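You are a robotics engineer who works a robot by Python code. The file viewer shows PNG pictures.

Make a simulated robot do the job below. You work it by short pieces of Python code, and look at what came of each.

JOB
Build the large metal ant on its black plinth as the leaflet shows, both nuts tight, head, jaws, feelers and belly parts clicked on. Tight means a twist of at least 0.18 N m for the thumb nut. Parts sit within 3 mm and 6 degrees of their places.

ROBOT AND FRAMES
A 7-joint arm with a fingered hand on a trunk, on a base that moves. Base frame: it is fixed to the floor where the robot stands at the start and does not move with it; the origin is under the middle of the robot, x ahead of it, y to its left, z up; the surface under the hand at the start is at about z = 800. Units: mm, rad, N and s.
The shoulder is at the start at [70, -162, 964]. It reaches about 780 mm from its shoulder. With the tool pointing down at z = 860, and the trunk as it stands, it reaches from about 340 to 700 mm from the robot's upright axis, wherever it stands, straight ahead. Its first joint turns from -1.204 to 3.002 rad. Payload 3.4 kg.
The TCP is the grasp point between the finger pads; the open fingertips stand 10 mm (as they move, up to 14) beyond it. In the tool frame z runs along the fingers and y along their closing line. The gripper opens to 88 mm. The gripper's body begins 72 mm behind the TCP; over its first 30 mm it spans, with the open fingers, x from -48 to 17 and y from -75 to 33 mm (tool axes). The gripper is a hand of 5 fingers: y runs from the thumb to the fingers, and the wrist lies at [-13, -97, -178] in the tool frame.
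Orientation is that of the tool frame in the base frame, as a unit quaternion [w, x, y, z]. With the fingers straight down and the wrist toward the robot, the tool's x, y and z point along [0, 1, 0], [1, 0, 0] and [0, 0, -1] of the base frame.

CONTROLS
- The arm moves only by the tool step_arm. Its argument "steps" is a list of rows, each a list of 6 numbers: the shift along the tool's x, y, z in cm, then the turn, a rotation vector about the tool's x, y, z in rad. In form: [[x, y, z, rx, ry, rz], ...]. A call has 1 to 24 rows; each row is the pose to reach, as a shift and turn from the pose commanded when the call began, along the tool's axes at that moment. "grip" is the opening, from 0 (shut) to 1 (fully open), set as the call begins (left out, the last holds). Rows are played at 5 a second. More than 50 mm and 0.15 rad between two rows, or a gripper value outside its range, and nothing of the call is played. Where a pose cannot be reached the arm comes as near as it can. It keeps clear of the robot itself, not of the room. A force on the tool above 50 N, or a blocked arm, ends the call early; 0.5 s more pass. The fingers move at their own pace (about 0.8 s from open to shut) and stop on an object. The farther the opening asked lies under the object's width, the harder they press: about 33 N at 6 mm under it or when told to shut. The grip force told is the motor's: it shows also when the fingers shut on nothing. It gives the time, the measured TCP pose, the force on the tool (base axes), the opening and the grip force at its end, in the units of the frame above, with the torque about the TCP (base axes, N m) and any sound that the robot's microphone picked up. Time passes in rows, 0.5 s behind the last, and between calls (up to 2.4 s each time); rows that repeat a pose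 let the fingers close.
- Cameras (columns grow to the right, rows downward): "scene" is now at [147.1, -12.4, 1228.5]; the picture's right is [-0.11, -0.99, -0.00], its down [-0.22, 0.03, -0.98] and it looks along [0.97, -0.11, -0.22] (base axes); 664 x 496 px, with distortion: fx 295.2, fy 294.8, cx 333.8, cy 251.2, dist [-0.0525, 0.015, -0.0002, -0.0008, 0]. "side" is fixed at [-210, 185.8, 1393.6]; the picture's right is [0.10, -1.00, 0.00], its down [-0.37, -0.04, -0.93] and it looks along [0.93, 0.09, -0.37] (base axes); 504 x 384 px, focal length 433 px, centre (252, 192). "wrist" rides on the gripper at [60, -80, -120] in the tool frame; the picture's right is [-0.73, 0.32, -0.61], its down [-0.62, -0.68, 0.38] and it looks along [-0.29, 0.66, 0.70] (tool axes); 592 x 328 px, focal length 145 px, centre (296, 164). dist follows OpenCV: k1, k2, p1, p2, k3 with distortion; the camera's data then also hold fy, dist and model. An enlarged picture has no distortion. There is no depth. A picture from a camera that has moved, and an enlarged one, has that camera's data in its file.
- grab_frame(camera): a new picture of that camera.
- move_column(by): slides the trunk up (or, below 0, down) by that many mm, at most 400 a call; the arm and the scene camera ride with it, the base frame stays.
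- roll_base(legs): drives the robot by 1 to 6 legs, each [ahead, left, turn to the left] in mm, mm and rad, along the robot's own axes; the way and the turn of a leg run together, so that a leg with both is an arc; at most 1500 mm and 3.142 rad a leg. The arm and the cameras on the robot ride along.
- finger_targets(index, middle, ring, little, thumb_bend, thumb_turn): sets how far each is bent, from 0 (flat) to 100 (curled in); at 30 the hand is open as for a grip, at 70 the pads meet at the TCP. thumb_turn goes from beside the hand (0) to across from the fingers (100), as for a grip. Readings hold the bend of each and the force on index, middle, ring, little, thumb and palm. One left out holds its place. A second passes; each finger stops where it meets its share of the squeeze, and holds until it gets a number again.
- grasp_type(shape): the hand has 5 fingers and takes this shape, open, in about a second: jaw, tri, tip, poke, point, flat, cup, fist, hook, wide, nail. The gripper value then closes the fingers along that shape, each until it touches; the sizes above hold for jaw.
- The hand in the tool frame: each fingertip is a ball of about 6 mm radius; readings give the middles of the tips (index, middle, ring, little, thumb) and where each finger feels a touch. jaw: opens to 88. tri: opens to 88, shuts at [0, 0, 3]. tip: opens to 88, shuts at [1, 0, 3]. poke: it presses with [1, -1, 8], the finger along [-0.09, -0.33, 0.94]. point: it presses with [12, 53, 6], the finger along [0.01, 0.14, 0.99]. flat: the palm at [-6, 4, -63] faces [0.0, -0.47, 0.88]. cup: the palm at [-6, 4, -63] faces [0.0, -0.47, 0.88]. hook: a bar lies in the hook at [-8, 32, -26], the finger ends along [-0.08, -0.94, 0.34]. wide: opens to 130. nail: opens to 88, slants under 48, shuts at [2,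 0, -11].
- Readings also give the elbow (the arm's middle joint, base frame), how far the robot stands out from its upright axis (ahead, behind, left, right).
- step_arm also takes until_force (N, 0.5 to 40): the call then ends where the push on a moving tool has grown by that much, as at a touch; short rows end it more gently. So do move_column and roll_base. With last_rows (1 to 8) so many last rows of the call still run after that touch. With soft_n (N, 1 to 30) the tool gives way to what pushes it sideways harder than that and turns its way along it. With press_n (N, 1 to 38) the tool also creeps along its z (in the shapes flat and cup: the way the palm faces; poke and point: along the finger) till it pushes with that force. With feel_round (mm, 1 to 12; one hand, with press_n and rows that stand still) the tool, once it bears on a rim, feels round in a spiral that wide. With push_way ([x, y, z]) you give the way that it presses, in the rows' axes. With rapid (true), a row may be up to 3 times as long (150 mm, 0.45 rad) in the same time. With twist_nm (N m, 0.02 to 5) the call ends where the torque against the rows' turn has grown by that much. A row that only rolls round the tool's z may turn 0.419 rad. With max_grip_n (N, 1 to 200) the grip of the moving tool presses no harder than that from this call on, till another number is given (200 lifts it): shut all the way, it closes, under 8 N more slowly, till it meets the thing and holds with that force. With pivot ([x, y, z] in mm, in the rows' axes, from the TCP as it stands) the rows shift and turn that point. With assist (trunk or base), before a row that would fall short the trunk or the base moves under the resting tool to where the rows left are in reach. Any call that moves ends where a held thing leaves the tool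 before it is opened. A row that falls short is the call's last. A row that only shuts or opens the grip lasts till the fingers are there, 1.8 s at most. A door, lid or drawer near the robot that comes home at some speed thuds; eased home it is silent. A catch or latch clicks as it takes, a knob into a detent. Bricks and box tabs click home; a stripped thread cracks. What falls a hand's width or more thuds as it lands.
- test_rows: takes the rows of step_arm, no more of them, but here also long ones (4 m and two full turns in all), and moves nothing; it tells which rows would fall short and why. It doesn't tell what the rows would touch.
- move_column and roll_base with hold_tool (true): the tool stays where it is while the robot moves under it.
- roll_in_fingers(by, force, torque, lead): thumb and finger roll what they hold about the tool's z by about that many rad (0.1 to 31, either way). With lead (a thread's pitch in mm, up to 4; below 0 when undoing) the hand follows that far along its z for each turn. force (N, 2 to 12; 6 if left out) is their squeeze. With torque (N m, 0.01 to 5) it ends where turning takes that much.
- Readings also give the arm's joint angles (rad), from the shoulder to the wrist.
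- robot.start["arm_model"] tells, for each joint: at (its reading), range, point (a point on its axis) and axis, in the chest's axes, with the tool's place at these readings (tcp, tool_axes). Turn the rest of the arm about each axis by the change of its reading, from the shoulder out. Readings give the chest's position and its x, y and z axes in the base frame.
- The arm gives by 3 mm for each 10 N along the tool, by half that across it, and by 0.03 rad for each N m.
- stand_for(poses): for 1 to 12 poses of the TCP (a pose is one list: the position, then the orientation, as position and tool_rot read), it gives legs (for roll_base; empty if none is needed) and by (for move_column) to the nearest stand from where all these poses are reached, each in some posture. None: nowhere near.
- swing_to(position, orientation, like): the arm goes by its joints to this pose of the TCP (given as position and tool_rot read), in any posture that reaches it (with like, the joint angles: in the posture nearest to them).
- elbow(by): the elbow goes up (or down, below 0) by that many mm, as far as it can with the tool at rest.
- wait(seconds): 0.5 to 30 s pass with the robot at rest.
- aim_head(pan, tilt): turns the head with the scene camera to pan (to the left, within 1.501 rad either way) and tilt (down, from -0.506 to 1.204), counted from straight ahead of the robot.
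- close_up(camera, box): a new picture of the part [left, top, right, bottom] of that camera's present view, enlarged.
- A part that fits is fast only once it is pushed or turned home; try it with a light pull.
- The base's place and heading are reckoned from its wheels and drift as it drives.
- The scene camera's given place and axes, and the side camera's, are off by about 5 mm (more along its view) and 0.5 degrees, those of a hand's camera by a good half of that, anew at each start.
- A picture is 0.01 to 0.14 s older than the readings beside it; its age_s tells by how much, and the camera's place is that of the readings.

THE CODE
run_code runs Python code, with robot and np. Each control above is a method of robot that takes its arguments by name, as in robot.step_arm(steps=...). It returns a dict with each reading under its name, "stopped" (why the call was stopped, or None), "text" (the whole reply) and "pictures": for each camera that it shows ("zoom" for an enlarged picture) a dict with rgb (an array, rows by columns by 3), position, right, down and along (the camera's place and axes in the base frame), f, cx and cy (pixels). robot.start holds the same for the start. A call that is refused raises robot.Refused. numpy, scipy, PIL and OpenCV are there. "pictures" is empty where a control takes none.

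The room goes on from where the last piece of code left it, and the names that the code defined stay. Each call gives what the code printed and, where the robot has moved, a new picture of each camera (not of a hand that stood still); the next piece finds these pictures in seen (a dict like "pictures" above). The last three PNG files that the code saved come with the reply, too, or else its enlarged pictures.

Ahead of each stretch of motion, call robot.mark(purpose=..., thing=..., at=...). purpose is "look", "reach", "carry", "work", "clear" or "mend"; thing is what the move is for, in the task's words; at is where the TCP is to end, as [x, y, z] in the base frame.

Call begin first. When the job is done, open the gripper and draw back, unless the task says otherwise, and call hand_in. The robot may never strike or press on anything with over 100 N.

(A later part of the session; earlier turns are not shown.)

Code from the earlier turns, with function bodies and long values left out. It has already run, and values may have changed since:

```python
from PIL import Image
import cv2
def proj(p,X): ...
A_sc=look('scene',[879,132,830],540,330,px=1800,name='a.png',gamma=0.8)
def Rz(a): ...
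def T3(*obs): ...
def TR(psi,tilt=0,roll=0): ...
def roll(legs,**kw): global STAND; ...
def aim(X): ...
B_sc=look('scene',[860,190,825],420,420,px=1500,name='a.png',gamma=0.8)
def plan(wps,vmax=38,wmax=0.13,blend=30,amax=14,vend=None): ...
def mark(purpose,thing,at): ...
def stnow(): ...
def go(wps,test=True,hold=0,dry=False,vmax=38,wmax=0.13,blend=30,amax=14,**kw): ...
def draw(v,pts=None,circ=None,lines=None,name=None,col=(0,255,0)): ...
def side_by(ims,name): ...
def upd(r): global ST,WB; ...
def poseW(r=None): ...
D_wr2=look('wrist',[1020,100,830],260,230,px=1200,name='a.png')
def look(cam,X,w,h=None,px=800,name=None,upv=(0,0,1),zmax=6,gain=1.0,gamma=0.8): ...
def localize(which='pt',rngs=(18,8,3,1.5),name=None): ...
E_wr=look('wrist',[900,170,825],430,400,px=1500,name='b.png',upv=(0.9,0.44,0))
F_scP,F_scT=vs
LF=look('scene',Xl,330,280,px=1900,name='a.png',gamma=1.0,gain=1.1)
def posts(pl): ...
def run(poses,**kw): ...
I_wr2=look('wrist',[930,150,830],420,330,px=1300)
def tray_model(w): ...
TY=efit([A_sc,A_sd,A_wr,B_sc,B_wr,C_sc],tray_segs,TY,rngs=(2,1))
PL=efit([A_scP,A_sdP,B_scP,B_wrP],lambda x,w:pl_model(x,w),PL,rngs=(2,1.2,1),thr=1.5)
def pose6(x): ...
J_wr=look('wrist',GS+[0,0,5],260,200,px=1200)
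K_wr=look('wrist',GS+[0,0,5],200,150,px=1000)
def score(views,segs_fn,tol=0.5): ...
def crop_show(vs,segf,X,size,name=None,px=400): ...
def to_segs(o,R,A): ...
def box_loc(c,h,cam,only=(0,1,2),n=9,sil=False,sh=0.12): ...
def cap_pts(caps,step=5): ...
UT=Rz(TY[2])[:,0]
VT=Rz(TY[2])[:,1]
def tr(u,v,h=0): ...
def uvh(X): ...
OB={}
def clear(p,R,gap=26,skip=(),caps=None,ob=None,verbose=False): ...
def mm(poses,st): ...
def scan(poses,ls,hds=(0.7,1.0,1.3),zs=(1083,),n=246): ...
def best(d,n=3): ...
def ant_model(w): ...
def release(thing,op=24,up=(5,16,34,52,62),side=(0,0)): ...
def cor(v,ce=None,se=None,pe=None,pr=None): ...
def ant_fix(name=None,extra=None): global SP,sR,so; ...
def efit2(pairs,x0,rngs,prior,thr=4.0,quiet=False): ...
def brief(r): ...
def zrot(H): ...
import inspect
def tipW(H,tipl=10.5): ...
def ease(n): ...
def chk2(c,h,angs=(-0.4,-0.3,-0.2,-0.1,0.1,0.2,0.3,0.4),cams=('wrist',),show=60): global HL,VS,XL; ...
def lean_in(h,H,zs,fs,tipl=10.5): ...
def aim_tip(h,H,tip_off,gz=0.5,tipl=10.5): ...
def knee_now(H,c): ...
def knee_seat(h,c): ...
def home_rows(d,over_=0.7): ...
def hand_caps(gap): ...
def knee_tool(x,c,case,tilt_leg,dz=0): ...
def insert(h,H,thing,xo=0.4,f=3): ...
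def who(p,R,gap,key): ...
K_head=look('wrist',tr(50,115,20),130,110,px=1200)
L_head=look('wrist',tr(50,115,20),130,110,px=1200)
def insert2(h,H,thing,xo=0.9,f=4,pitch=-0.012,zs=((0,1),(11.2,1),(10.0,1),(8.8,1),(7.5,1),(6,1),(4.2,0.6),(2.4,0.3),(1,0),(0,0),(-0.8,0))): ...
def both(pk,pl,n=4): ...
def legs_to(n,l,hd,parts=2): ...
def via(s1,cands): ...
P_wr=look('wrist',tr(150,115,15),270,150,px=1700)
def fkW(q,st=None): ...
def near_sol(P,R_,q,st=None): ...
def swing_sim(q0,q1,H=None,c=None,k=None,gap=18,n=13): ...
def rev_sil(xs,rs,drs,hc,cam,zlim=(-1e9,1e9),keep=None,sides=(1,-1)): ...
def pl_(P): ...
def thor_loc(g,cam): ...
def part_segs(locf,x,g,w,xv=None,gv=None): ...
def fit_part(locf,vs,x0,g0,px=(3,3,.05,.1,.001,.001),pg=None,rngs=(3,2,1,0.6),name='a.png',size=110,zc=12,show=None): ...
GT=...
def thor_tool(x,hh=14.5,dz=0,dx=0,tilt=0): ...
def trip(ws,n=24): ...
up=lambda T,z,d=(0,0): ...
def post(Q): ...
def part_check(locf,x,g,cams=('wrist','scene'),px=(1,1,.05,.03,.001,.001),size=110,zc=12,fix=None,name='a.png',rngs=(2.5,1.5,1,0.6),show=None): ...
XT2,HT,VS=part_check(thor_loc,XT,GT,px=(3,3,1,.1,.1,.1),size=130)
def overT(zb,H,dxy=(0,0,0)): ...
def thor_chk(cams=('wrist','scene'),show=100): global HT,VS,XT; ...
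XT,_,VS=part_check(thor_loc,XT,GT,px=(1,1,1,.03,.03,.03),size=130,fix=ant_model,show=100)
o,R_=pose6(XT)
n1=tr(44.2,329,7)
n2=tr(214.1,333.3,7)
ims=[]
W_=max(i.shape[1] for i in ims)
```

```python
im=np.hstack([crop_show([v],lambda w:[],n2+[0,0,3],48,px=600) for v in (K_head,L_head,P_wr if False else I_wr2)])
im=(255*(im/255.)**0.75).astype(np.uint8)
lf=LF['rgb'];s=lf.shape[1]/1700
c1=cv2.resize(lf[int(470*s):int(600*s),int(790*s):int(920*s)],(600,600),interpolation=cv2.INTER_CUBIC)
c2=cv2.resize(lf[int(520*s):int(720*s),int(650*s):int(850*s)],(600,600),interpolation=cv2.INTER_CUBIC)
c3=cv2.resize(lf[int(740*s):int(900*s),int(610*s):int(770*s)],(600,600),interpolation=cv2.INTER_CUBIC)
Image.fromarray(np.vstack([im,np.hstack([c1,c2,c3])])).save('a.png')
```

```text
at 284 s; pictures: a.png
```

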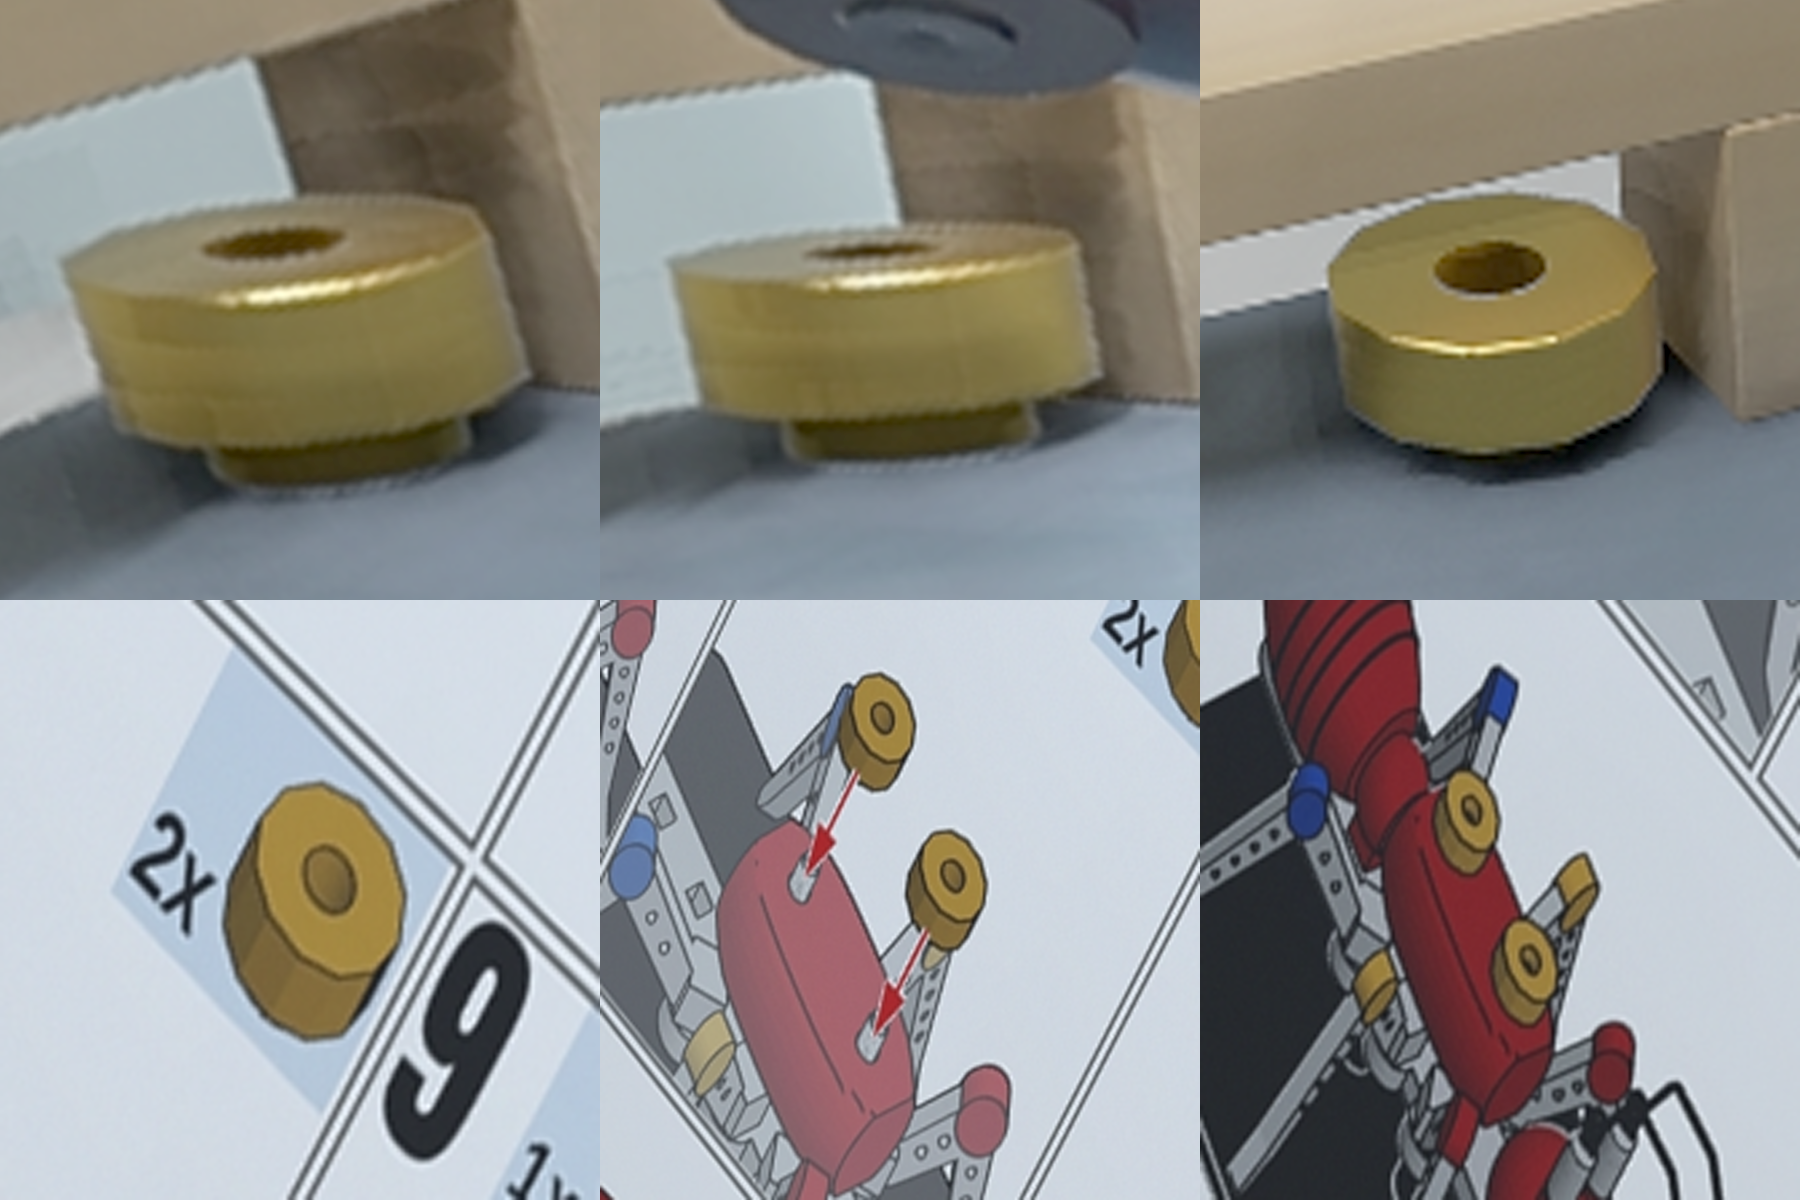

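```python
def nut_loc(g,cam):
    rr,ht,hb,rb,rh=g;a=np.arange(13)*np.pi/6;C=np.column_stack([rr*np.cos(a),rr*np.sin(a),a*0]);out=[];mask=[];am=a[:-1]+np.pi/12
    vis=(cam[0]*np.cos(am)+cam[1]*np.sin(am))>rr*np.cos(np.pi/12)
    for i in range(12):
        A,B=C[i]*.88+C[i+1]*.12,C[i]*.12+C[i+1]*.88
        out+=[(A+[0,0,ht],B+[0,0,ht]),(A+[0,0,hb],B+[0,0,hb]),(C[i]+[0,0,hb+1],C[i]+[0,0,ht-1])];mask+=[True,vis[i],vis[i]!=vis[i-1]]
    tt=np.linspace(0,2*np.pi,13);out+=pl_(np.column_stack([rh*np.cos(tt),rh*np.sin(tt),tt*0+ht]));mask+=[cam[2]>ht+15]*12
    tt=np.linspace(0,2*np.pi,17);P=np.column_stack([rb*np.cos(tt),rb*np.sin(tt),tt*0]);el=(cam[2]-hb)/np.hypot(cam[0],cam[1]);m=((P[:,:2]@cam[:2])/np.hypot(cam[0],cam[1])>1)&(el<hb/(rr-rb+1.5))
    out+=pl_(P);mask+=list(m[:-1]&m[1:])
    return np.array(out,float),np.array(mask,bool)
def fit_nut(vs,x,g,px=(2,2,.05,.3,.001,.001),pg=None,name='a.png',rngs=(2,1.2,0.7,0.5),size=50):
    best=None
    for a in (0,0.13,0.26,0.39):
        x0=np.array(x,float);x0[3]+=a;fn=lambda y,w,yv:part_segs(nut_loc,y,g,w,yv);y=efit2([(v,fn) for v in vs],x0,rngs,px,quiet=True);s=score(vs,lambda w:fn(y,w,y),0.25)
        if best is None or s>best[0]: best=(s,y)
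    return fit_part(nut_loc,vs,best[1],g,px=px,pg=pg,rngs=(0.8,0.5),name=name,size=size,zc=8)
GN=np.array([13,13,4,8,3.7])
XN2,GN=fit_nut([I_wr2,K_head,L_head,K_wr],[n2[0],n2[1],815.9,0,0,0],GN,pg=[.5,.5,.5,.5,.3]);print(uvh(XN2[:3]))
XN1,_=fit_nut([E_wr,B_sc,F_scT,A_sc],[n1[0],n1[1],815.9,0,0,0],GN,name='b.png');print(uvh(XN1[:3]))
RT=Rz(TY[2]);print(RT@[1,0,0],UT,VT)
def rack_loc(g,cam):
    u0,u1,v0,v1,h0,h1,tl=g;out=list(box_loc(np.array([(u0+u1)/2,(v0+v1)/2,(h0+h1)/2]),[(u1-u0)/2,(v1-v0)/2,(h1-h0)/2],cam,sh=0.03))
    for uc in (u0+tl/2,u1-tl/2): out+=box_loc(np.array([uc,(v0+v1)/2,h0/2]),[tl/2,(v1-v0)/2,h0/2],cam,only=(2,),sh=0.1)+[s for s in box_loc(np.array([uc,(v0+v1)/2,h0/2]),[tl/2,(v1-v0)/2,h0/2],cam,only=(0,1)) if s[0][2]<1]
    return np.array(out,float)
TO=tr(0,0,0);RT=np.column_stack([UT,VT,[0,0,1]])
fnr=lambda g,w,gv:to_segs(TO,RT,rack_loc(g,RT.T@(w['position']-TO)))
GR=efit2([(v,fnr) for v in (I_wr2,K_head,K_wr,J_wr,D_wr2,E_wr,B_sc,F_scT)],[8,237,323,345,27.5,38,10],(2.5,1.5,0.8),[2]*7);print(GR)
Image.fromarray(np.vstack([crop_show([I_wr2,K_head,D_wr2],lambda w:fnr(GR,w,GR),tr(220,334,18),80,px=500),crop_show([E_wr,B_sc,F_scT],lambda w:fnr(GR,w,GR),tr(25,334,18),80,px=500)])).save('c.png')
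```

```text
efit n 249 median 0.16 inliers 0.76 | pose [1027.61  189.02  816.24] [-3.06  0.01 -0.02] shape [13.02 13.06  4.08  7.56  4.27]
[213.89 333.57   0.33]
efit n 193 median 0.12 inliers 0.93 | pose [947.8  339.03 815.99] [ 7.1  -0.02 -0.01] shape 
[ 44.03 328.94   0.08]
[ 0.45 -0.9   0.  ] [ 0.45 -0.9   0.  ] [0.9  0.45 0.  ]
efit n 1303 median 0.08 inliers 0.96 | [  9.94 239.6  323.34 347.43  26.25  37.71   9.73]
at 284 s; pictures: a.png, b.png, c.png
```

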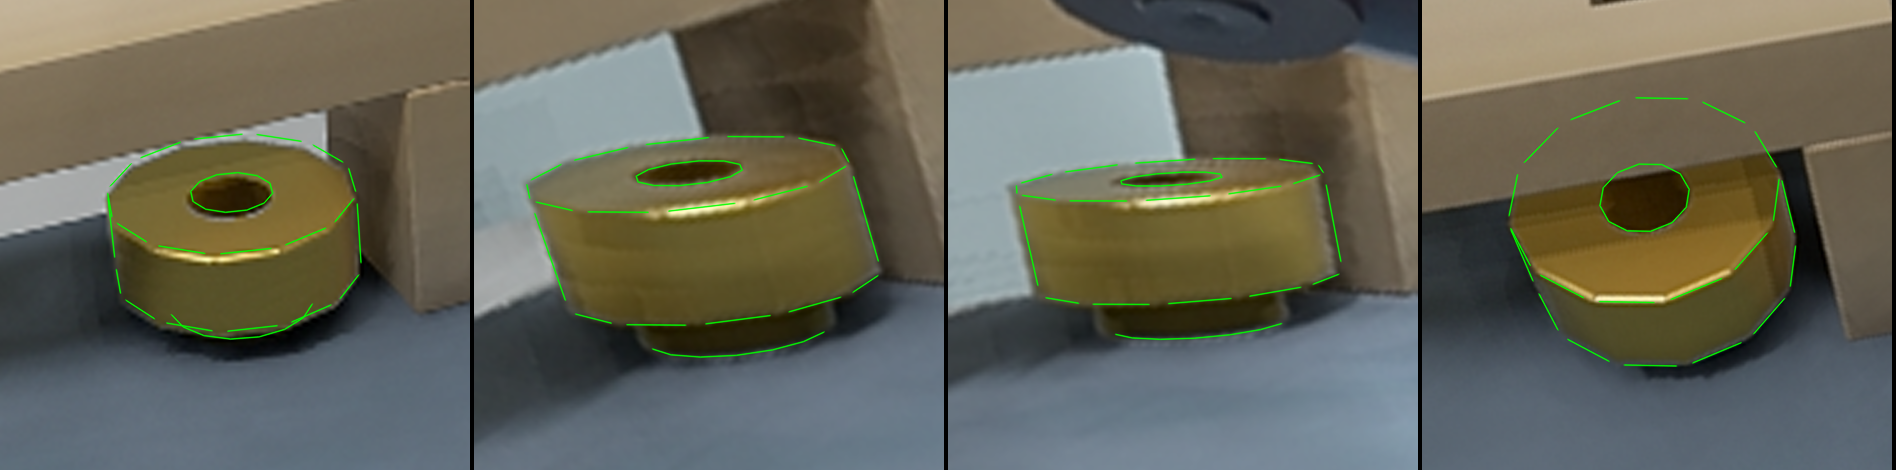

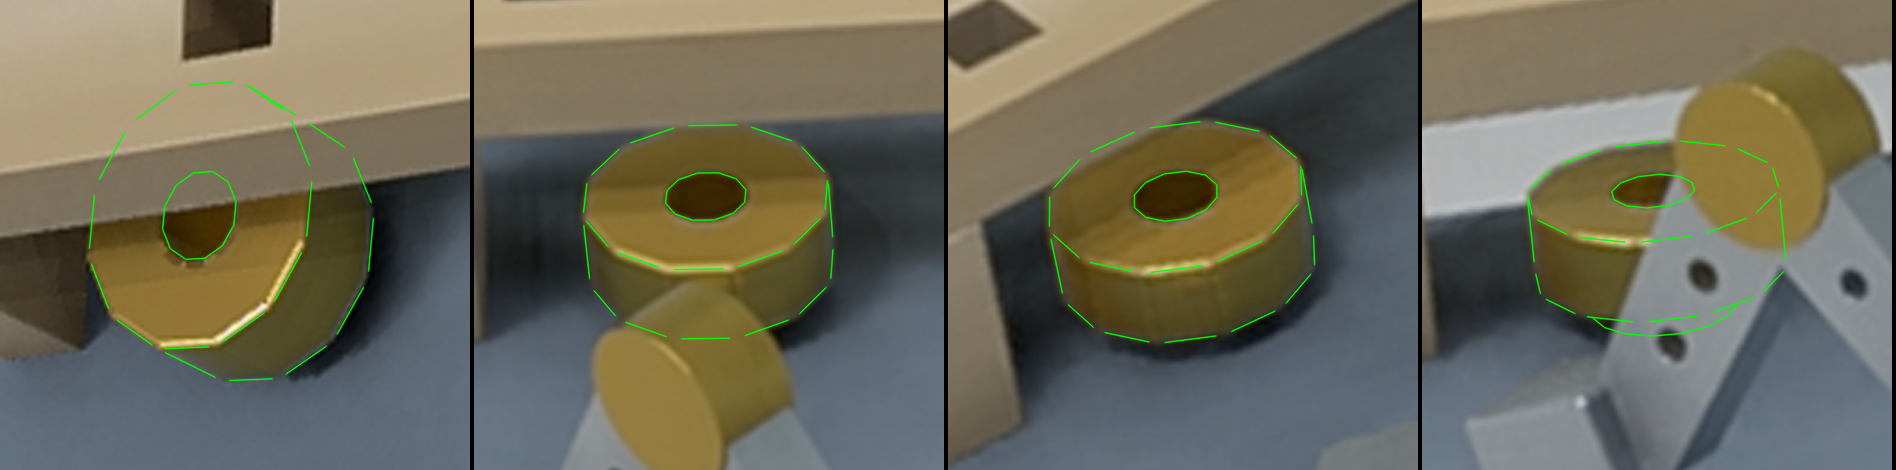

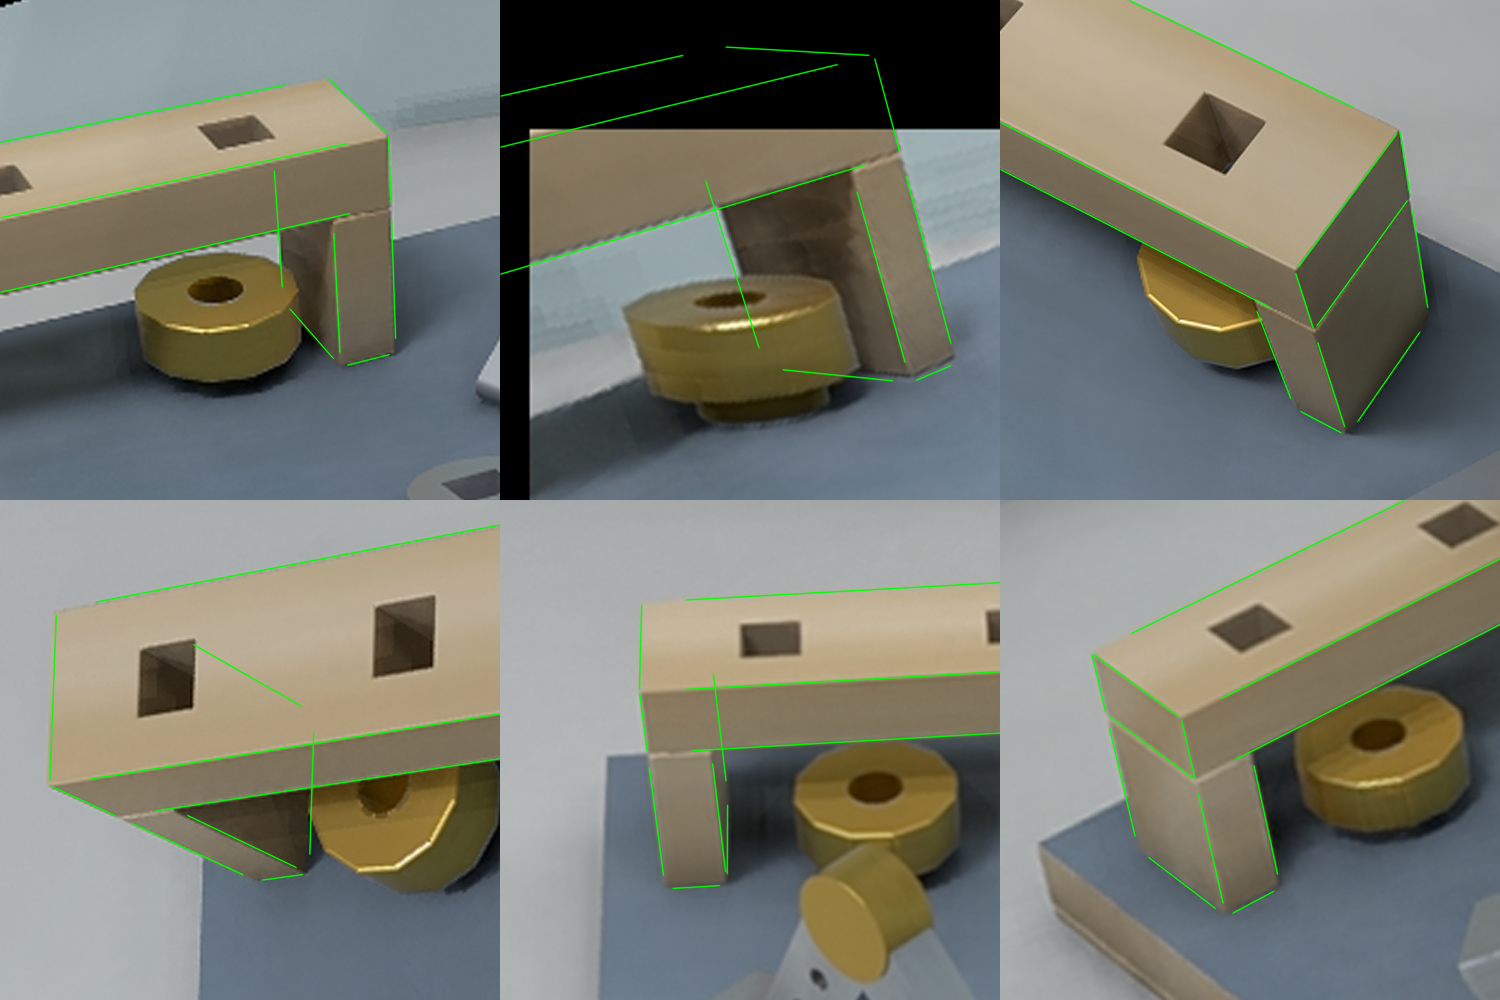

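```python
RB=[np.array([[10,323.3,26],[239.6,347.4,38]]),np.array([[10,323.3,0],[20,347.4,26]]),np.array([[229.8,323.3,0],[239.6,347.4,26]])]
def rack_clear(p,R,caps):
    P,r_=cap_pts(caps,2);Q=((P@R.T+p)-TO)@RT;out=[]
    for B in RB:
        d=np.linalg.norm(np.maximum(np.maximum(B[0]-Q,Q-B[1]),0),axis=1)-r_;out.append(round(float(d.min()),1))
    on=(Q[:,1]<366);return out+[round(float((Q[:,2]-r_+np.where(on,0,13)).min()),1)]
def nut_tool(X,psi,tilt=0,hh=8.5,dz=0):
    Rt=TR(psi,tilt);return np.array([X[0],X[1],X[2]+hh+dz])-Rt@np.array([0.5,-1.0,3.0]),Rt
SHAPE='tip'
for nm,uv in (('nut2',(211,306.5)),('nut1',(44,306.5))):
    X=tr(*uv,0)
    for tl in (0,0.15,0.3,0.45):
        s=''
        for psi in (-1.1,-0.9,-0.7,-0.5,-0.3,-0.1):
            Q=nut_tool(X,psi,tl);cl=rack_clear(*Q,hand_caps(32+12))
            if min(cl[:3])>1.0:
                a=scan([Q,up(Q,50)],(150,250,350,450),hds=(0.8,1.1,1.4));s+=' | %.1f cl %.1f %s now %.2f'%(psi,min(cl[:3]),best(a,1),mm([Q],stnow()))
        print(nm,'tilt',tl,s)
    Q=(tr(uv[0],347.4,0)+[0,0,-10]+VT*(-20),TR(0.462));Q2=up(Q,60,VT[:2]*32);print(' hook',best(scan([Q,Q2],(150,250,350,450),hds=(0.8,1.1,1.4)),4),mm([Q,Q2],stnow()))
for P in posts(PL):
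    for psi in (0,0.4,0.8,1.2):
        Q=nut_tool([P[0],P[1],886],psi);print(np.round(P),psi,'now %.2f'%mm([Q],stnow()),best(scan([Q],(150,250,350,450),hds=(0.8,1.1,1.4)),3))
```

```text
nut2 tilt 0  | -1.1 cl 6.0 [((150, 0.8, 1083), -1.0)] now -1.00
nut2 tilt 0.15  | -1.1 cl 9.1 [((150, 1.1, 1083), 0.13)] now -1.00 | -0.9 cl 2.7 [((150, 1.4, 1083), 0.3)] now -1.00
nut2 tilt 0.3  | -1.1 cl 10.0 [((150, 1.4, 1083), 0.39)] now -1.00 | -0.9 cl 4.9 [((150, 1.4, 1083), 0.48)] now 0.02
nut2 tilt 0.45  | -1.1 cl 10.0 [((150, 1.4, 1083), 0.48)] now 0.25 | -0.9 cl 5.4 [((150, 1.4, 1083), 0.56)] now 0.34
 hook [((150, 0.8, 1083), -1.0), ((150, 1.1, 1083), -1.0), ((150, 1.4, 1083), -1.0), ((250, 0.8, 1083), -1.0)] -1
nut1 tilt 0  | -1.1 cl 4.0 [((250, 1.4, 1083), 0.15)] now -0.03
nut1 tilt 0.15  | -1.1 cl 8.8 [((350, 1.4, 1083), 0.36)] now 0.15 | -0.9 cl 1.9 [((250, 1.4, 1083), 0.5)] now 0.23
nut1 tilt 0.3  | -1.1 cl 10.1 [((250, 1.4, 1083), 0.51)] now 0.18 | -0.9 cl 4.7 [((350, 1.4, 1083), 0.58)] now 0.26
nut1 tilt 0.45  | -1.1 cl 10.0 [((350, 1.4, 1083), 0.57)] now 0.23 | -0.9 cl 7.0 [((350, 1.4, 1083), 0.55)] now 0.30
 hook [((150, 1.1, 1083), 0.45), ((150, 1.4, 1083), 0.43), ((250, 1.1, 1083), 0.26), ((150, 0.8, 1083), 0.24)] 0.032534866934543064
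[805. 655. 809.] 0 now 0.26 [((450, 1.4, 1083), 0.55), ((350, 1.4, 1083), 0.33), ((450, 0.8, 1083), 0.32)]
[805. 655. 809.] 0.4 now 0.43 [((450, 1.4, 1083), 0.59), ((350, 1.4, 1083), 0.58), ((450, 0.8, 1083), 0.49)]
[805. 655. 809.] 0.8 now 0.56 [((450, 1.4, 1083), 0.6), ((250, 0.8, 1083), 0.58), ((350, 0.8, 1083), 0.57)]
[805. 655. 809.] 1.2 now 0.37 [((250, 1.1, 1083), 0.59), ((350, 0.8, 1083), 0.59), ((450, 1.4, 1083), 0.54)]
[807. 607. 809.] 0 now 0.27 [((350, 1.4, 1083), 0.52), ((450, 1.4, 1083), 0.52), ((350, 0.8, 1083), 0.32)]
[807. 607. 809.] 0.4 now 0.45 [((350, 1.4, 1083), 0.58), ((450, 1.4, 1083), 0.5), ((450, 1.1, 1083), 0.49)]
[807. 607. 809.] 0.8 now 0.59 [((350, 0.8, 1083), 0.61), ((250, 0.8, 1083), 0.61), ((350, 1.4, 1083), 0.59)]
[807. 607. 809.] 1.2 now 0.57 [((250, 0.8, 1083), 0.58), ((150, 1.1, 1083), 0.58), ((350, 0.8, 1083), 0.57)]
at 284 s; pictures: none, as the robot has not moved
```

```python
def hookQ(u,v,roll=0,tipT=np.array([0,-3,-18.]),psi=0.462,hh=8.5):
    Rt=TR(psi,0,roll);return tr(u,v,hh)-Rt@tipT,Rt
for l in (50,100,150):
  for hd in (1.2,1.45):
    st=(250,l,hd,1083);f=lambda Qs:'%.2f'%mm(Qs,st)
    print(l,hd,'hook2',[f([hookQ(212,362,ro),up(hookQ(212,362,ro),45),hookQ(212,322,ro)]) for ro in (0,-0.15,-0.3)],'hook1',[f([hookQ(44,362,ro),hookQ(44,322,ro)]) for ro in (0,-0.15)],
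      'pinch2',[f([nut_tool(tr(211,306,0),ps,tl)]) for ps,tl in ((-1.05,0),(-0.95,0.15),(-0.9,0.3))],'pinch1',[f([nut_tool(tr(44,306,0),ps,tl)]) for ps,tl in ((-1.05,0),(-0.95,0.15),(-0.9,0.3))])
    print('      posts',[[f([nut_tool([P[0],P[1],886],ps)]) for ps in (0.4,0.7,1.0,1.3,1.6)] for P in posts(PL)])
```

```text
50 1.2 hook2 ['-1.00', '0.10', '0.22'] hook1 ['0.46', '0.48'] pinch2 ['0.11', '0.14', '0.24'] pinch1 ['-1.00', '0.06', '0.04']
      posts [['-1.00', '0.03', '-0.02', '-1.00', '-1.00'], ['0.36', '0.51', '0.58', '0.40', '-0.02']]
50 1.45 hook2 ['-1.00', '-1.00', '0.21'] hook1 ['0.24', '0.31'] pinch2 ['0.13', '0.41', '0.50'] pinch1 ['-1.00', '-1.00', '0.09']
      posts [['0.35', '0.45', '0.54', '0.26', '-1.00'], ['0.32', '0.42', '0.50', '0.57', '0.43']]
100 1.2 hook2 ['-1.00', '-1.00', '0.06'] hook1 ['0.44', '-1.00'] pinch2 ['0.04', '0.25', '0.24'] pinch1 ['0.02', '0.04', '0.07']
      posts [['0.36', '0.49', '0.50', '0.22', '-1.00'], ['0.35', '0.45', '0.57', '0.58', '0.37']]
100 1.45 hook2 ['-1.00', '-1.00', '-1.00'] hook1 ['0.32', '0.38'] pinch2 ['-0.01', '0.40', '0.49'] pinch1 ['-1.00', '0.10', '0.30']
      posts [['0.35', '0.45', '0.52', '0.57', '0.23'], ['0.24', '0.37', '0.41', '0.42', '0.49']]
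150 1.2 hook2 ['-1.00', '-1.00', '-1.00'] hook1 ['0.22', '0.29'] pinch2 ['-1.00', '0.26', '0.28'] pinch1 ['0.01', '0.03', '0.07']
      posts [['0.38', '0.48', '0.56', '0.57', '0.17'], ['0.32', '0.49', '0.55', '0.60', '0.50']]
150 1.45 hook2 ['-1.00', '-1.00', '-1.00'] hook1 ['0.36', '0.42'] pinch2 ['-1.00', '0.28', '0.54'] pinch1 ['-1.00', '0.31', '0.53']
      posts [['0.28', '0.38', '0.42', '0.45', '0.49'], ['0.17', '0.29', '0.32', '0.32', '0.34']]
at 284 s; pictures: none, as the robot has not moved
```

```python
print([ (ps,tl,rack_clear(*nut_tool(tr(44,306.5,0),ps,tl),hand_caps(44))) for ps in (2.03,1.85) for tl in (0,-0.15,-0.3)])
for l in (-50,0,30,60):
  for hd in (1.25,1.45):
    st=(252,l,hd,1083);f=lambda Qs:'%.2f'%mm(Qs,st)
    print(l,hd,'hook2',[f([hookQ(212,358,ro),up(hookQ(212,358,ro),45),hookQ(212,322,ro)]) for ro in (0,-0.1,-0.2)],'hook1',[f([hookQ(44,358,ro),hookQ(44,322,ro)]) for ro in (0,-0.15)],
      'pinch2',[f([nut_tool(tr(211,306,0),ps,tl)]) for ps,tl in ((-1.0,0),(-0.95,0.1),(2.03,-0.15))],'pinch1',[f([nut_tool(tr(44,306,0),ps,tl)]) for ps,tl in ((2.03,-0.1),(1.9,-0.25),(-0.9,0.3))])
    print('      posts',[[f([nut_tool([P[0],P[1],886],ps)]) for ps in (0.4,0.7,1.0,1.3,1.6)] for P in posts(PL)])
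via((252,30,1.4,1083),[(P,psi,tl) for P in ((900,350,970),(940,270,960),(980,220,950)) for psi in (0.46,0.8) for tl in (0,)])
```

```text
[(2.03, 0, [0.0, 9.7, 126.2, 0.5]), (2.03, -0.15, [3.1, 10.2, 128.1, 0.6]), (2.03, -0.3, [6.3, 10.2, 130.3, 0.7]), (1.85, 0, [-2.0, 3.9, 125.7, 0.5]), (1.85, -0.15, [2.8, 6.1, 131.4, 0.6]), (1.85, -0.3, [5.9, 6.1, 137.1, 0.7])]
-50 1.25 hook2 ['0.22', '0.22', '-1.00'] hook1 ['0.52', '0.49'] pinch2 ['0.05', '0.12', '-1.00'] pinch1 ['-1.00', '0.49', '0.06']
      posts [['-1.00', '-1.00', '-1.00', '-1.00', '-1.00'], ['-1.00', '-1.00', '-1.00', '-1.00', '-1.00']]
-50 1.45 hook2 ['0.21', '0.25', '0.32'] hook1 ['0.23', '-1.00'] pinch2 ['0.03', '0.00', '-1.00'] pinch1 ['-0.02', '0.21', '0.04']
      posts [['-1.00', '-1.00', '-1.00', '-1.00', '-1.00'], ['0.04', '0.21', '0.19', '-0.03', '-1.00']]
0 1.25 hook2 ['-1.00', '0.24', '0.21'] hook1 ['0.43', '0.49'] pinch2 ['0.06', '0.13', '-1.00'] pinch1 ['-1.00', '0.41', '0.09']
      posts [['-1.00', '-1.00', '-1.00', '-1.00', '-1.00'], ['0.18', '0.34', '0.30', '0.07', '-1.00']]
0 1.45 hook2 ['0.01', '0.25', '0.31'] hook1 ['0.32', '0.22'] pinch2 ['0.04', '0.18', '-1.00'] pinch1 ['-1.00', '0.27', '-1.00']
      posts [['-1.00', '0.07', '0.04', '-1.00', '-1.00'], ['0.31', '0.46', '0.57', '0.48', '0.05']]
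30 1.25 hook2 ['-1.00', '0.20', '0.22'] hook1 ['0.45', '0.47'] pinch2 ['0.11', '0.11', '-1.00'] pinch1 ['-1.00', '0.36', '0.03']
      posts [['-1.00', '-1.00', '-1.00', '-1.00', '-1.00'], ['0.34', '0.48', '0.59', '0.37', '-1.00']]
30 1.45 hook2 ['-1.00', '0.08', '0.28'] hook1 ['-1.00', '0.30'] pinch2 ['-1.00', '0.33', '-1.00'] pinch1 ['-1.00', '0.33', '-1.00']
      posts [['0.29', '0.43', '0.37', '0.11', '-1.00'], ['0.31', '0.41', '0.57', '0.56', '0.31']]
60 1.25 hook2 ['-1.00', '0.04', '0.22'] hook1 ['0.41', '-1.00'] pinch2 ['0.14', '0.17', '-1.00'] pinch1 ['-1.00', '0.32', '0.08']
      posts [['0.17', '0.31', '0.25', '-0.00', '-1.00'], ['0.34', '0.45', '0.59', '0.57', '0.20']]
60 1.45 hook2 ['-1.00', '-1.00', '0.08'] hook1 ['0.28', '0.38'] pinch2 ['0.17', '0.36', '-1.00'] pinch1 ['-1.00', '0.34', '0.10']
      posts [['0.34', '0.44', '0.59', '0.39', '-1.00'], ['0.32', '0.42', '0.49', '0.53', '0.50']]
(900, 350, 970) 0.46 0 [0.35, 0.2, 0.55, 0.55]
(900, 350, 970) 0.8 0 [0.4, 0.33, 0.6, 0.58]
(940, 270, 960) 0.46 0 [0.39, 0.25, 0.56, 0.53]
(940, 270, 960) 0.8 0 [0.22, 0.24, 0.57, 0.57]
(980, 220, 950) 0.46 0 [-1.0, 0.31, 0.56, 0.56]
(980, 220, 950) 0.8 0 [-1.0, 0.04, 0.43, 0.58]
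at 284 s; pictures: none, as the robot has not moved
```

```python
SHAPE='tri'
wp=[(poseW()[0]+[10,-50,30],poseW()[1]),(np.array([925,300,965.]),TR(0.6,0.05,-0.15))]
print(min(clear(*a,62) for a in plan(wp)))
mark('reach','nut',tr(212,350,0));r=go(wp,blend=25)
r=roll(legs_to(251,30,1.45),hold_tool=True)
r=aim([900,400,830]);vs=localize('pt',rngs=(14,6,3,1.5),name='a.png');print(poseW(),stnow())
```

```text
[(45.6, 'posts')]
stopped: no | time_s=287.8 force=[-0.1, 0.1, 0.0] gripper_width=49.4 finger forces=[0.0, 0.1, 0.0, 0.0, 0.0, 0.0] joint angles=[1.87, 1.36, -1.75, 1.13, 1.66, -0.92, -0.04] elbow [ 609.  -78. 1094.]
   at [926.62 300.81 967.48] off [1.62 0.81 2.48] deg [0.01 0.45 0.36]
stopped: no | time_s=294.0 force=[-0.3, 0.8, -1.0] gripper_width=49.4 finger forces=[0.0, 0.0, 0.1, 0.0, 0.0, 0.0] joint angles=[1.98, 1.99, -1.55, 1.56, 1.13, -1.21, 0.4] elbow [ 652. -178. 1036.]
stand 9 [246.34  30.94   0.  ] 1.4343203234425497
efit n 245 median 0.07 inliers 0.83 | stand 9 change [-2.97  8.01] 0.4793676110452574 base [246.52  34.05   0.  ] 1.442686866582709
(array([927.1 , 294.94, 967.1 ]), array([[-0.56,  0.83,  0.09],
       [ 0.83,  0.55,  0.12],
       [ 0.05,  0.14, -0.99]])) (np.float64(246.52317499731123), np.float64(34.05048212271141), np.float64(1.442686866582709), 1075.4)
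at 295 s; pictures: scene, wrist, side, a.png
```

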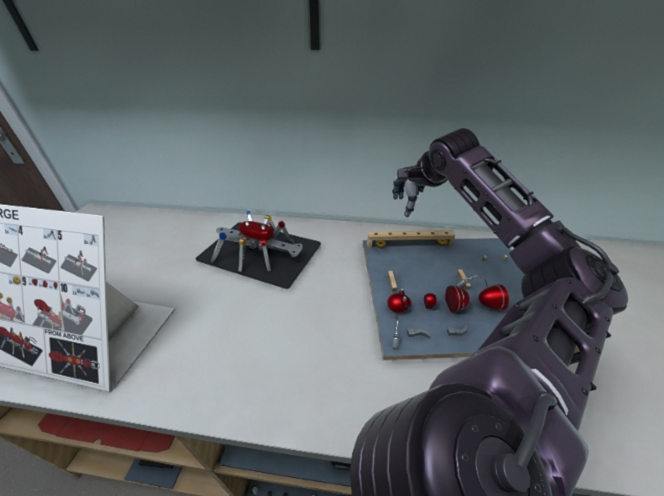

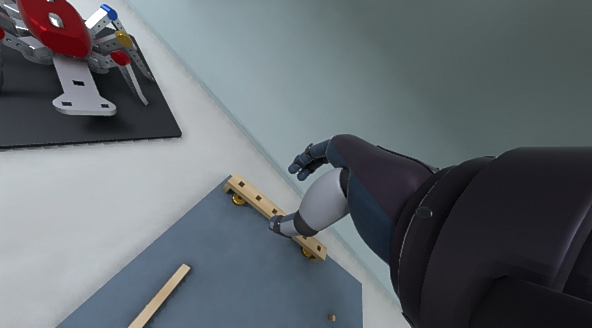

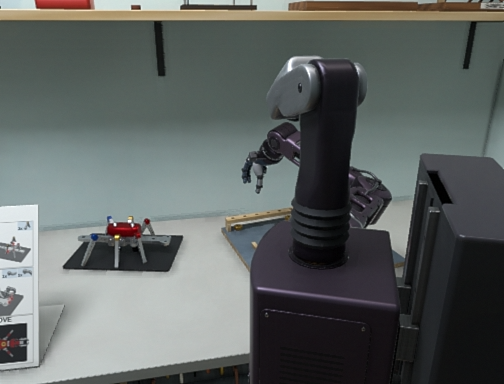

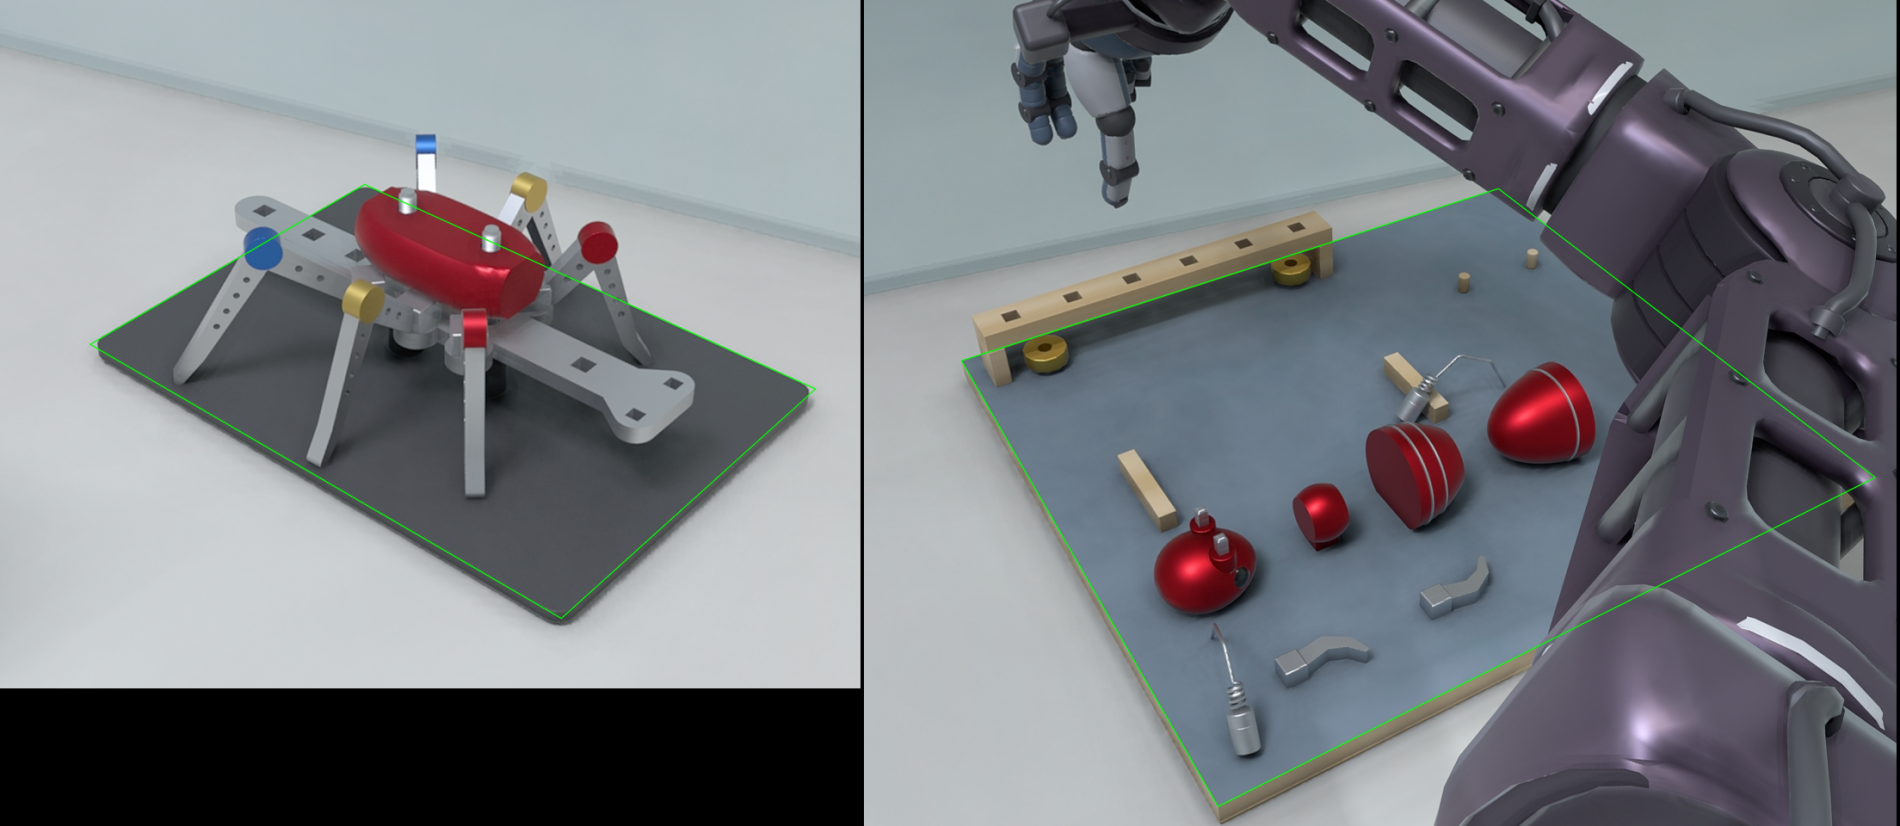

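```python
r=upd(robot.finger_targets(index=84,middle=84,ring=0,little=0,thumb_bend=0,thumb_turn=100));brief(r);print(r['fingertips'],r['bend'])
p,R=poseW();S_wr=look('wrist',p+R@[0,15,-35],130,130,px=800,gamma=0.6);S_sc=look('scene',p+R@[0,15,-35],170,170,px=800,gamma=0.6);S_sd=look('side',p+R@[0,15,-35],170,170,px=800,gamma=0.6)
tips=np.array(r['fingertips'])@R.T+p
side_by([draw(v,circ=[(t_,6) for t_ in tips]) for v in (S_wr,S_sc)],'a.png');draw(S_sd,circ=[(t_,6) for t_ in tips],name='b.png');
```

```text
stopped: no | time_s=297.0 force=[0.5, 1.1, 0.1] gripper_width=39.4 finger forces=[0.0, 0.0, 0.1, 0.0, 0.1, 0.0] joint angles=[1.98, 1.99, -1.55, 1.56, 1.14, -1.21, 0.4] elbow [ 654. -172. 1036.]
   > mean force: [-0.01, 0.1, 0.07]
[[3.4, -11.9, -15.8], [-7.2, -10.9, -21.0], [-21.8, 13.1, -15.8], [-33.1, 9.1, -26.4], [2.9, -65.9, -5.2]] [82.0, 84.0, 72.0, 74.0, 0.0, 89.0]
at 297 s; pictures: scene, wrist, side, a.png, b.png
```

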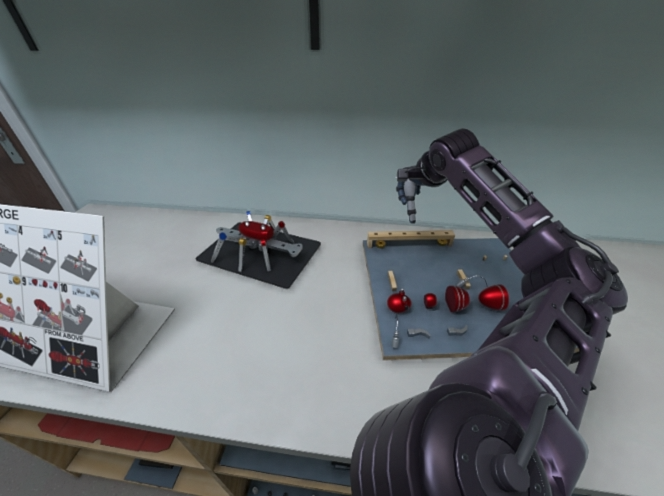

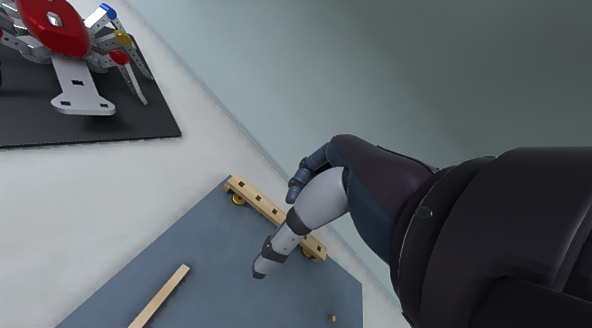

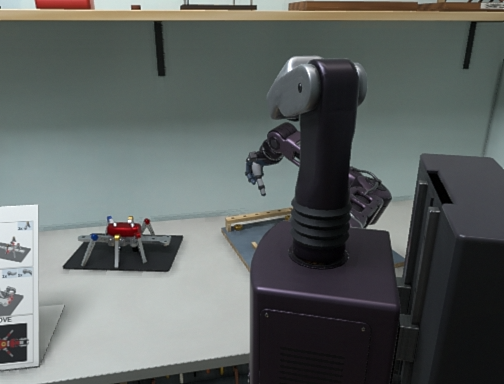

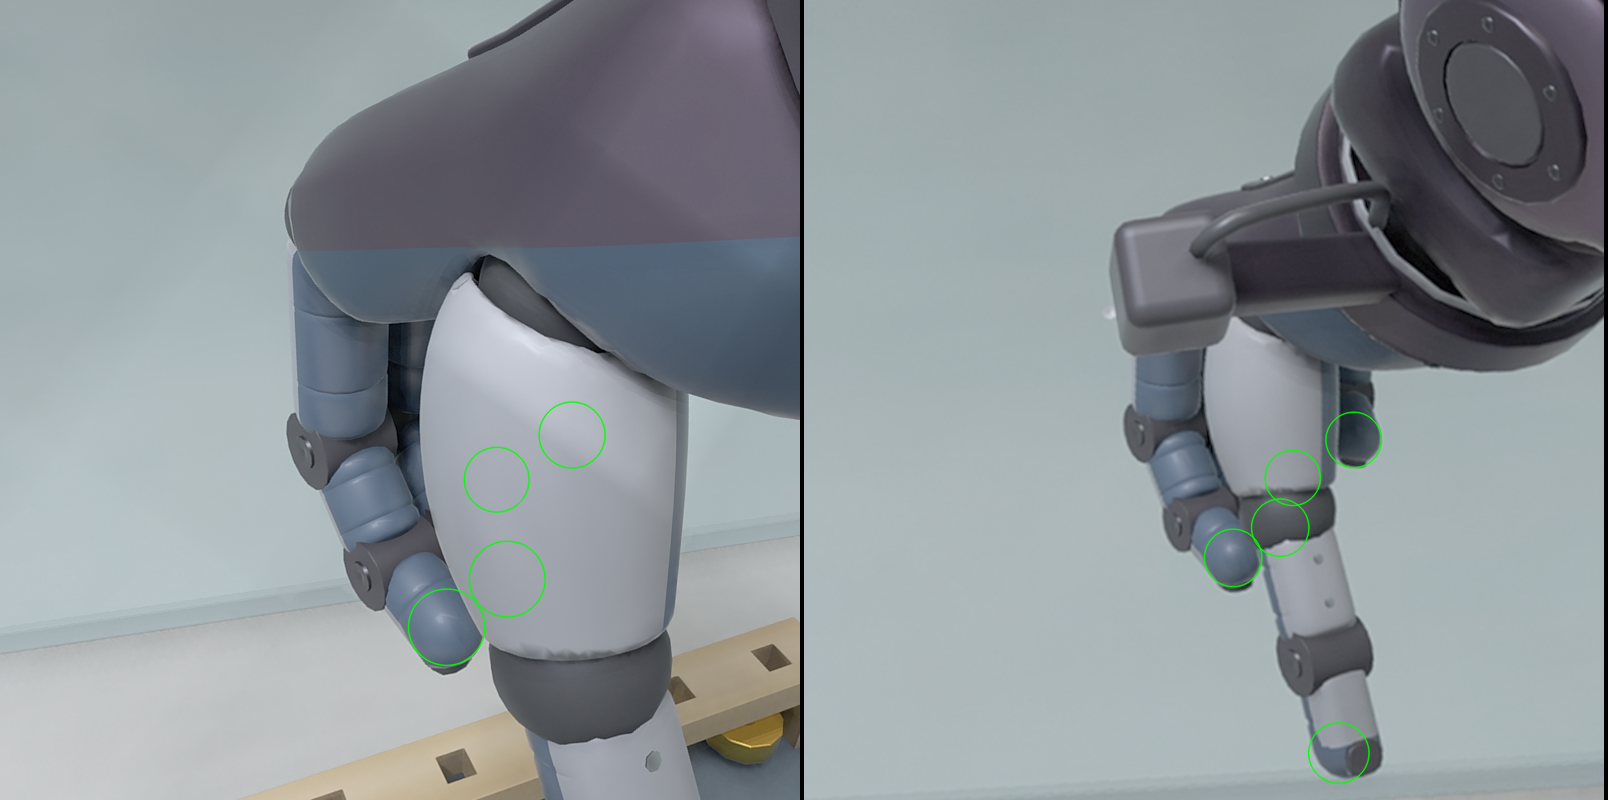

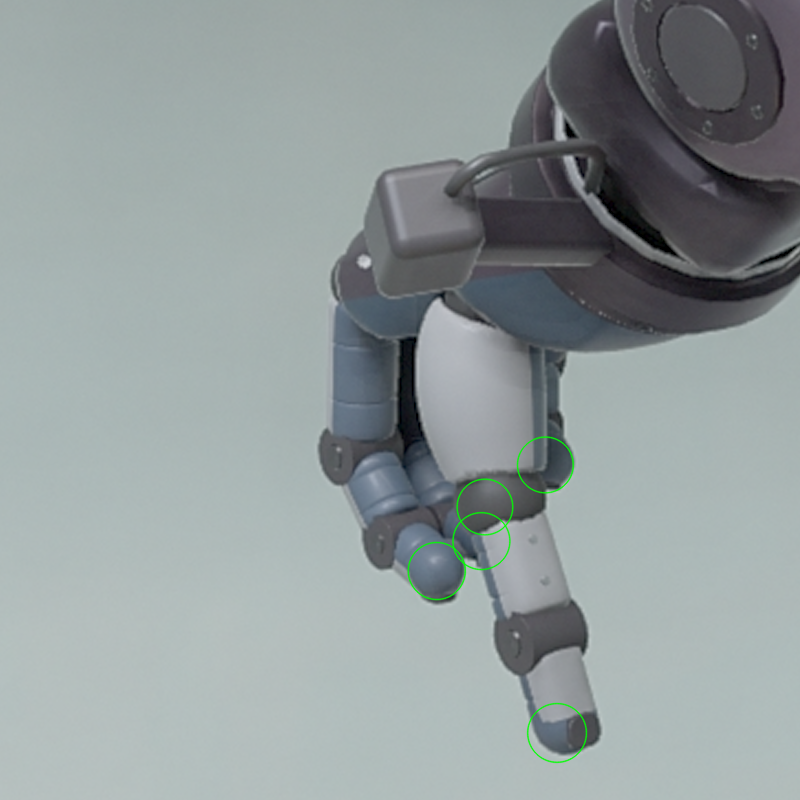

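```python
print(r['text'][-400:])
r=upd(robot.wait(seconds=0.5));print(r['fingertips'],r['bend'],r['time_s'])
p,R=poseW()
def jt(uvs,x=None):
    X=T3(*uvs);X=X[0] if isinstance(X,tuple) else X;return np.round(R.T@(X-p),1)
print('PIP disc',jt([(S_wr,(304,453)),(S_sc,(1138-804,436)),(S_sd,(337,457))]),'DIP disc',jt([(S_wr,(362,577)),(S_sc,(1177-804,525)),(S_sd,(378,543))]),'thumb IP',jt([(S_sc,(1295-804,663)),(S_sd,(514,642))]))
```

```text
2.9, -65.9, -5.2]]
joint angles: [1.977, 1.986, -1.553, 1.559, 1.136, -1.206, 0.401]
elbow: [681.0, 5.5, 1035.5]
trunk travel left (down, up): [-561.0, 379.0]
robot x, y, heading: [234.2, 99.4, 1.409]
stands out: [306.0, 261.0, 261.0, 728.0]
chest position: [236.5, 98.3, 1075.4]
chest axes: [[0.1627, 0.9867, 0.0005], [-0.9867, 0.1627, 0.0029], [0.0028, -0.001, 1.0]]
head pan, tilt: [-1.014, 0.665]
[[4.3, -12.3, -18.9], [-7.2, -10.9, -21.0], [-22.8, 26.1, -10.8], [-35.5, 20.4, -21.7], [2.9, -65.9, -5.2]] [84.0, 84.0, 57.0, 65.0, 0.0, 89.0] 297.5
PIP disc [ 14.5  16.8 -30. ] DIP disc [ 11.1   0.5 -17.1] thumb IP [ 11.2 -58.4 -23.3]
at 298 s; pictures: scene, wrist, side
```

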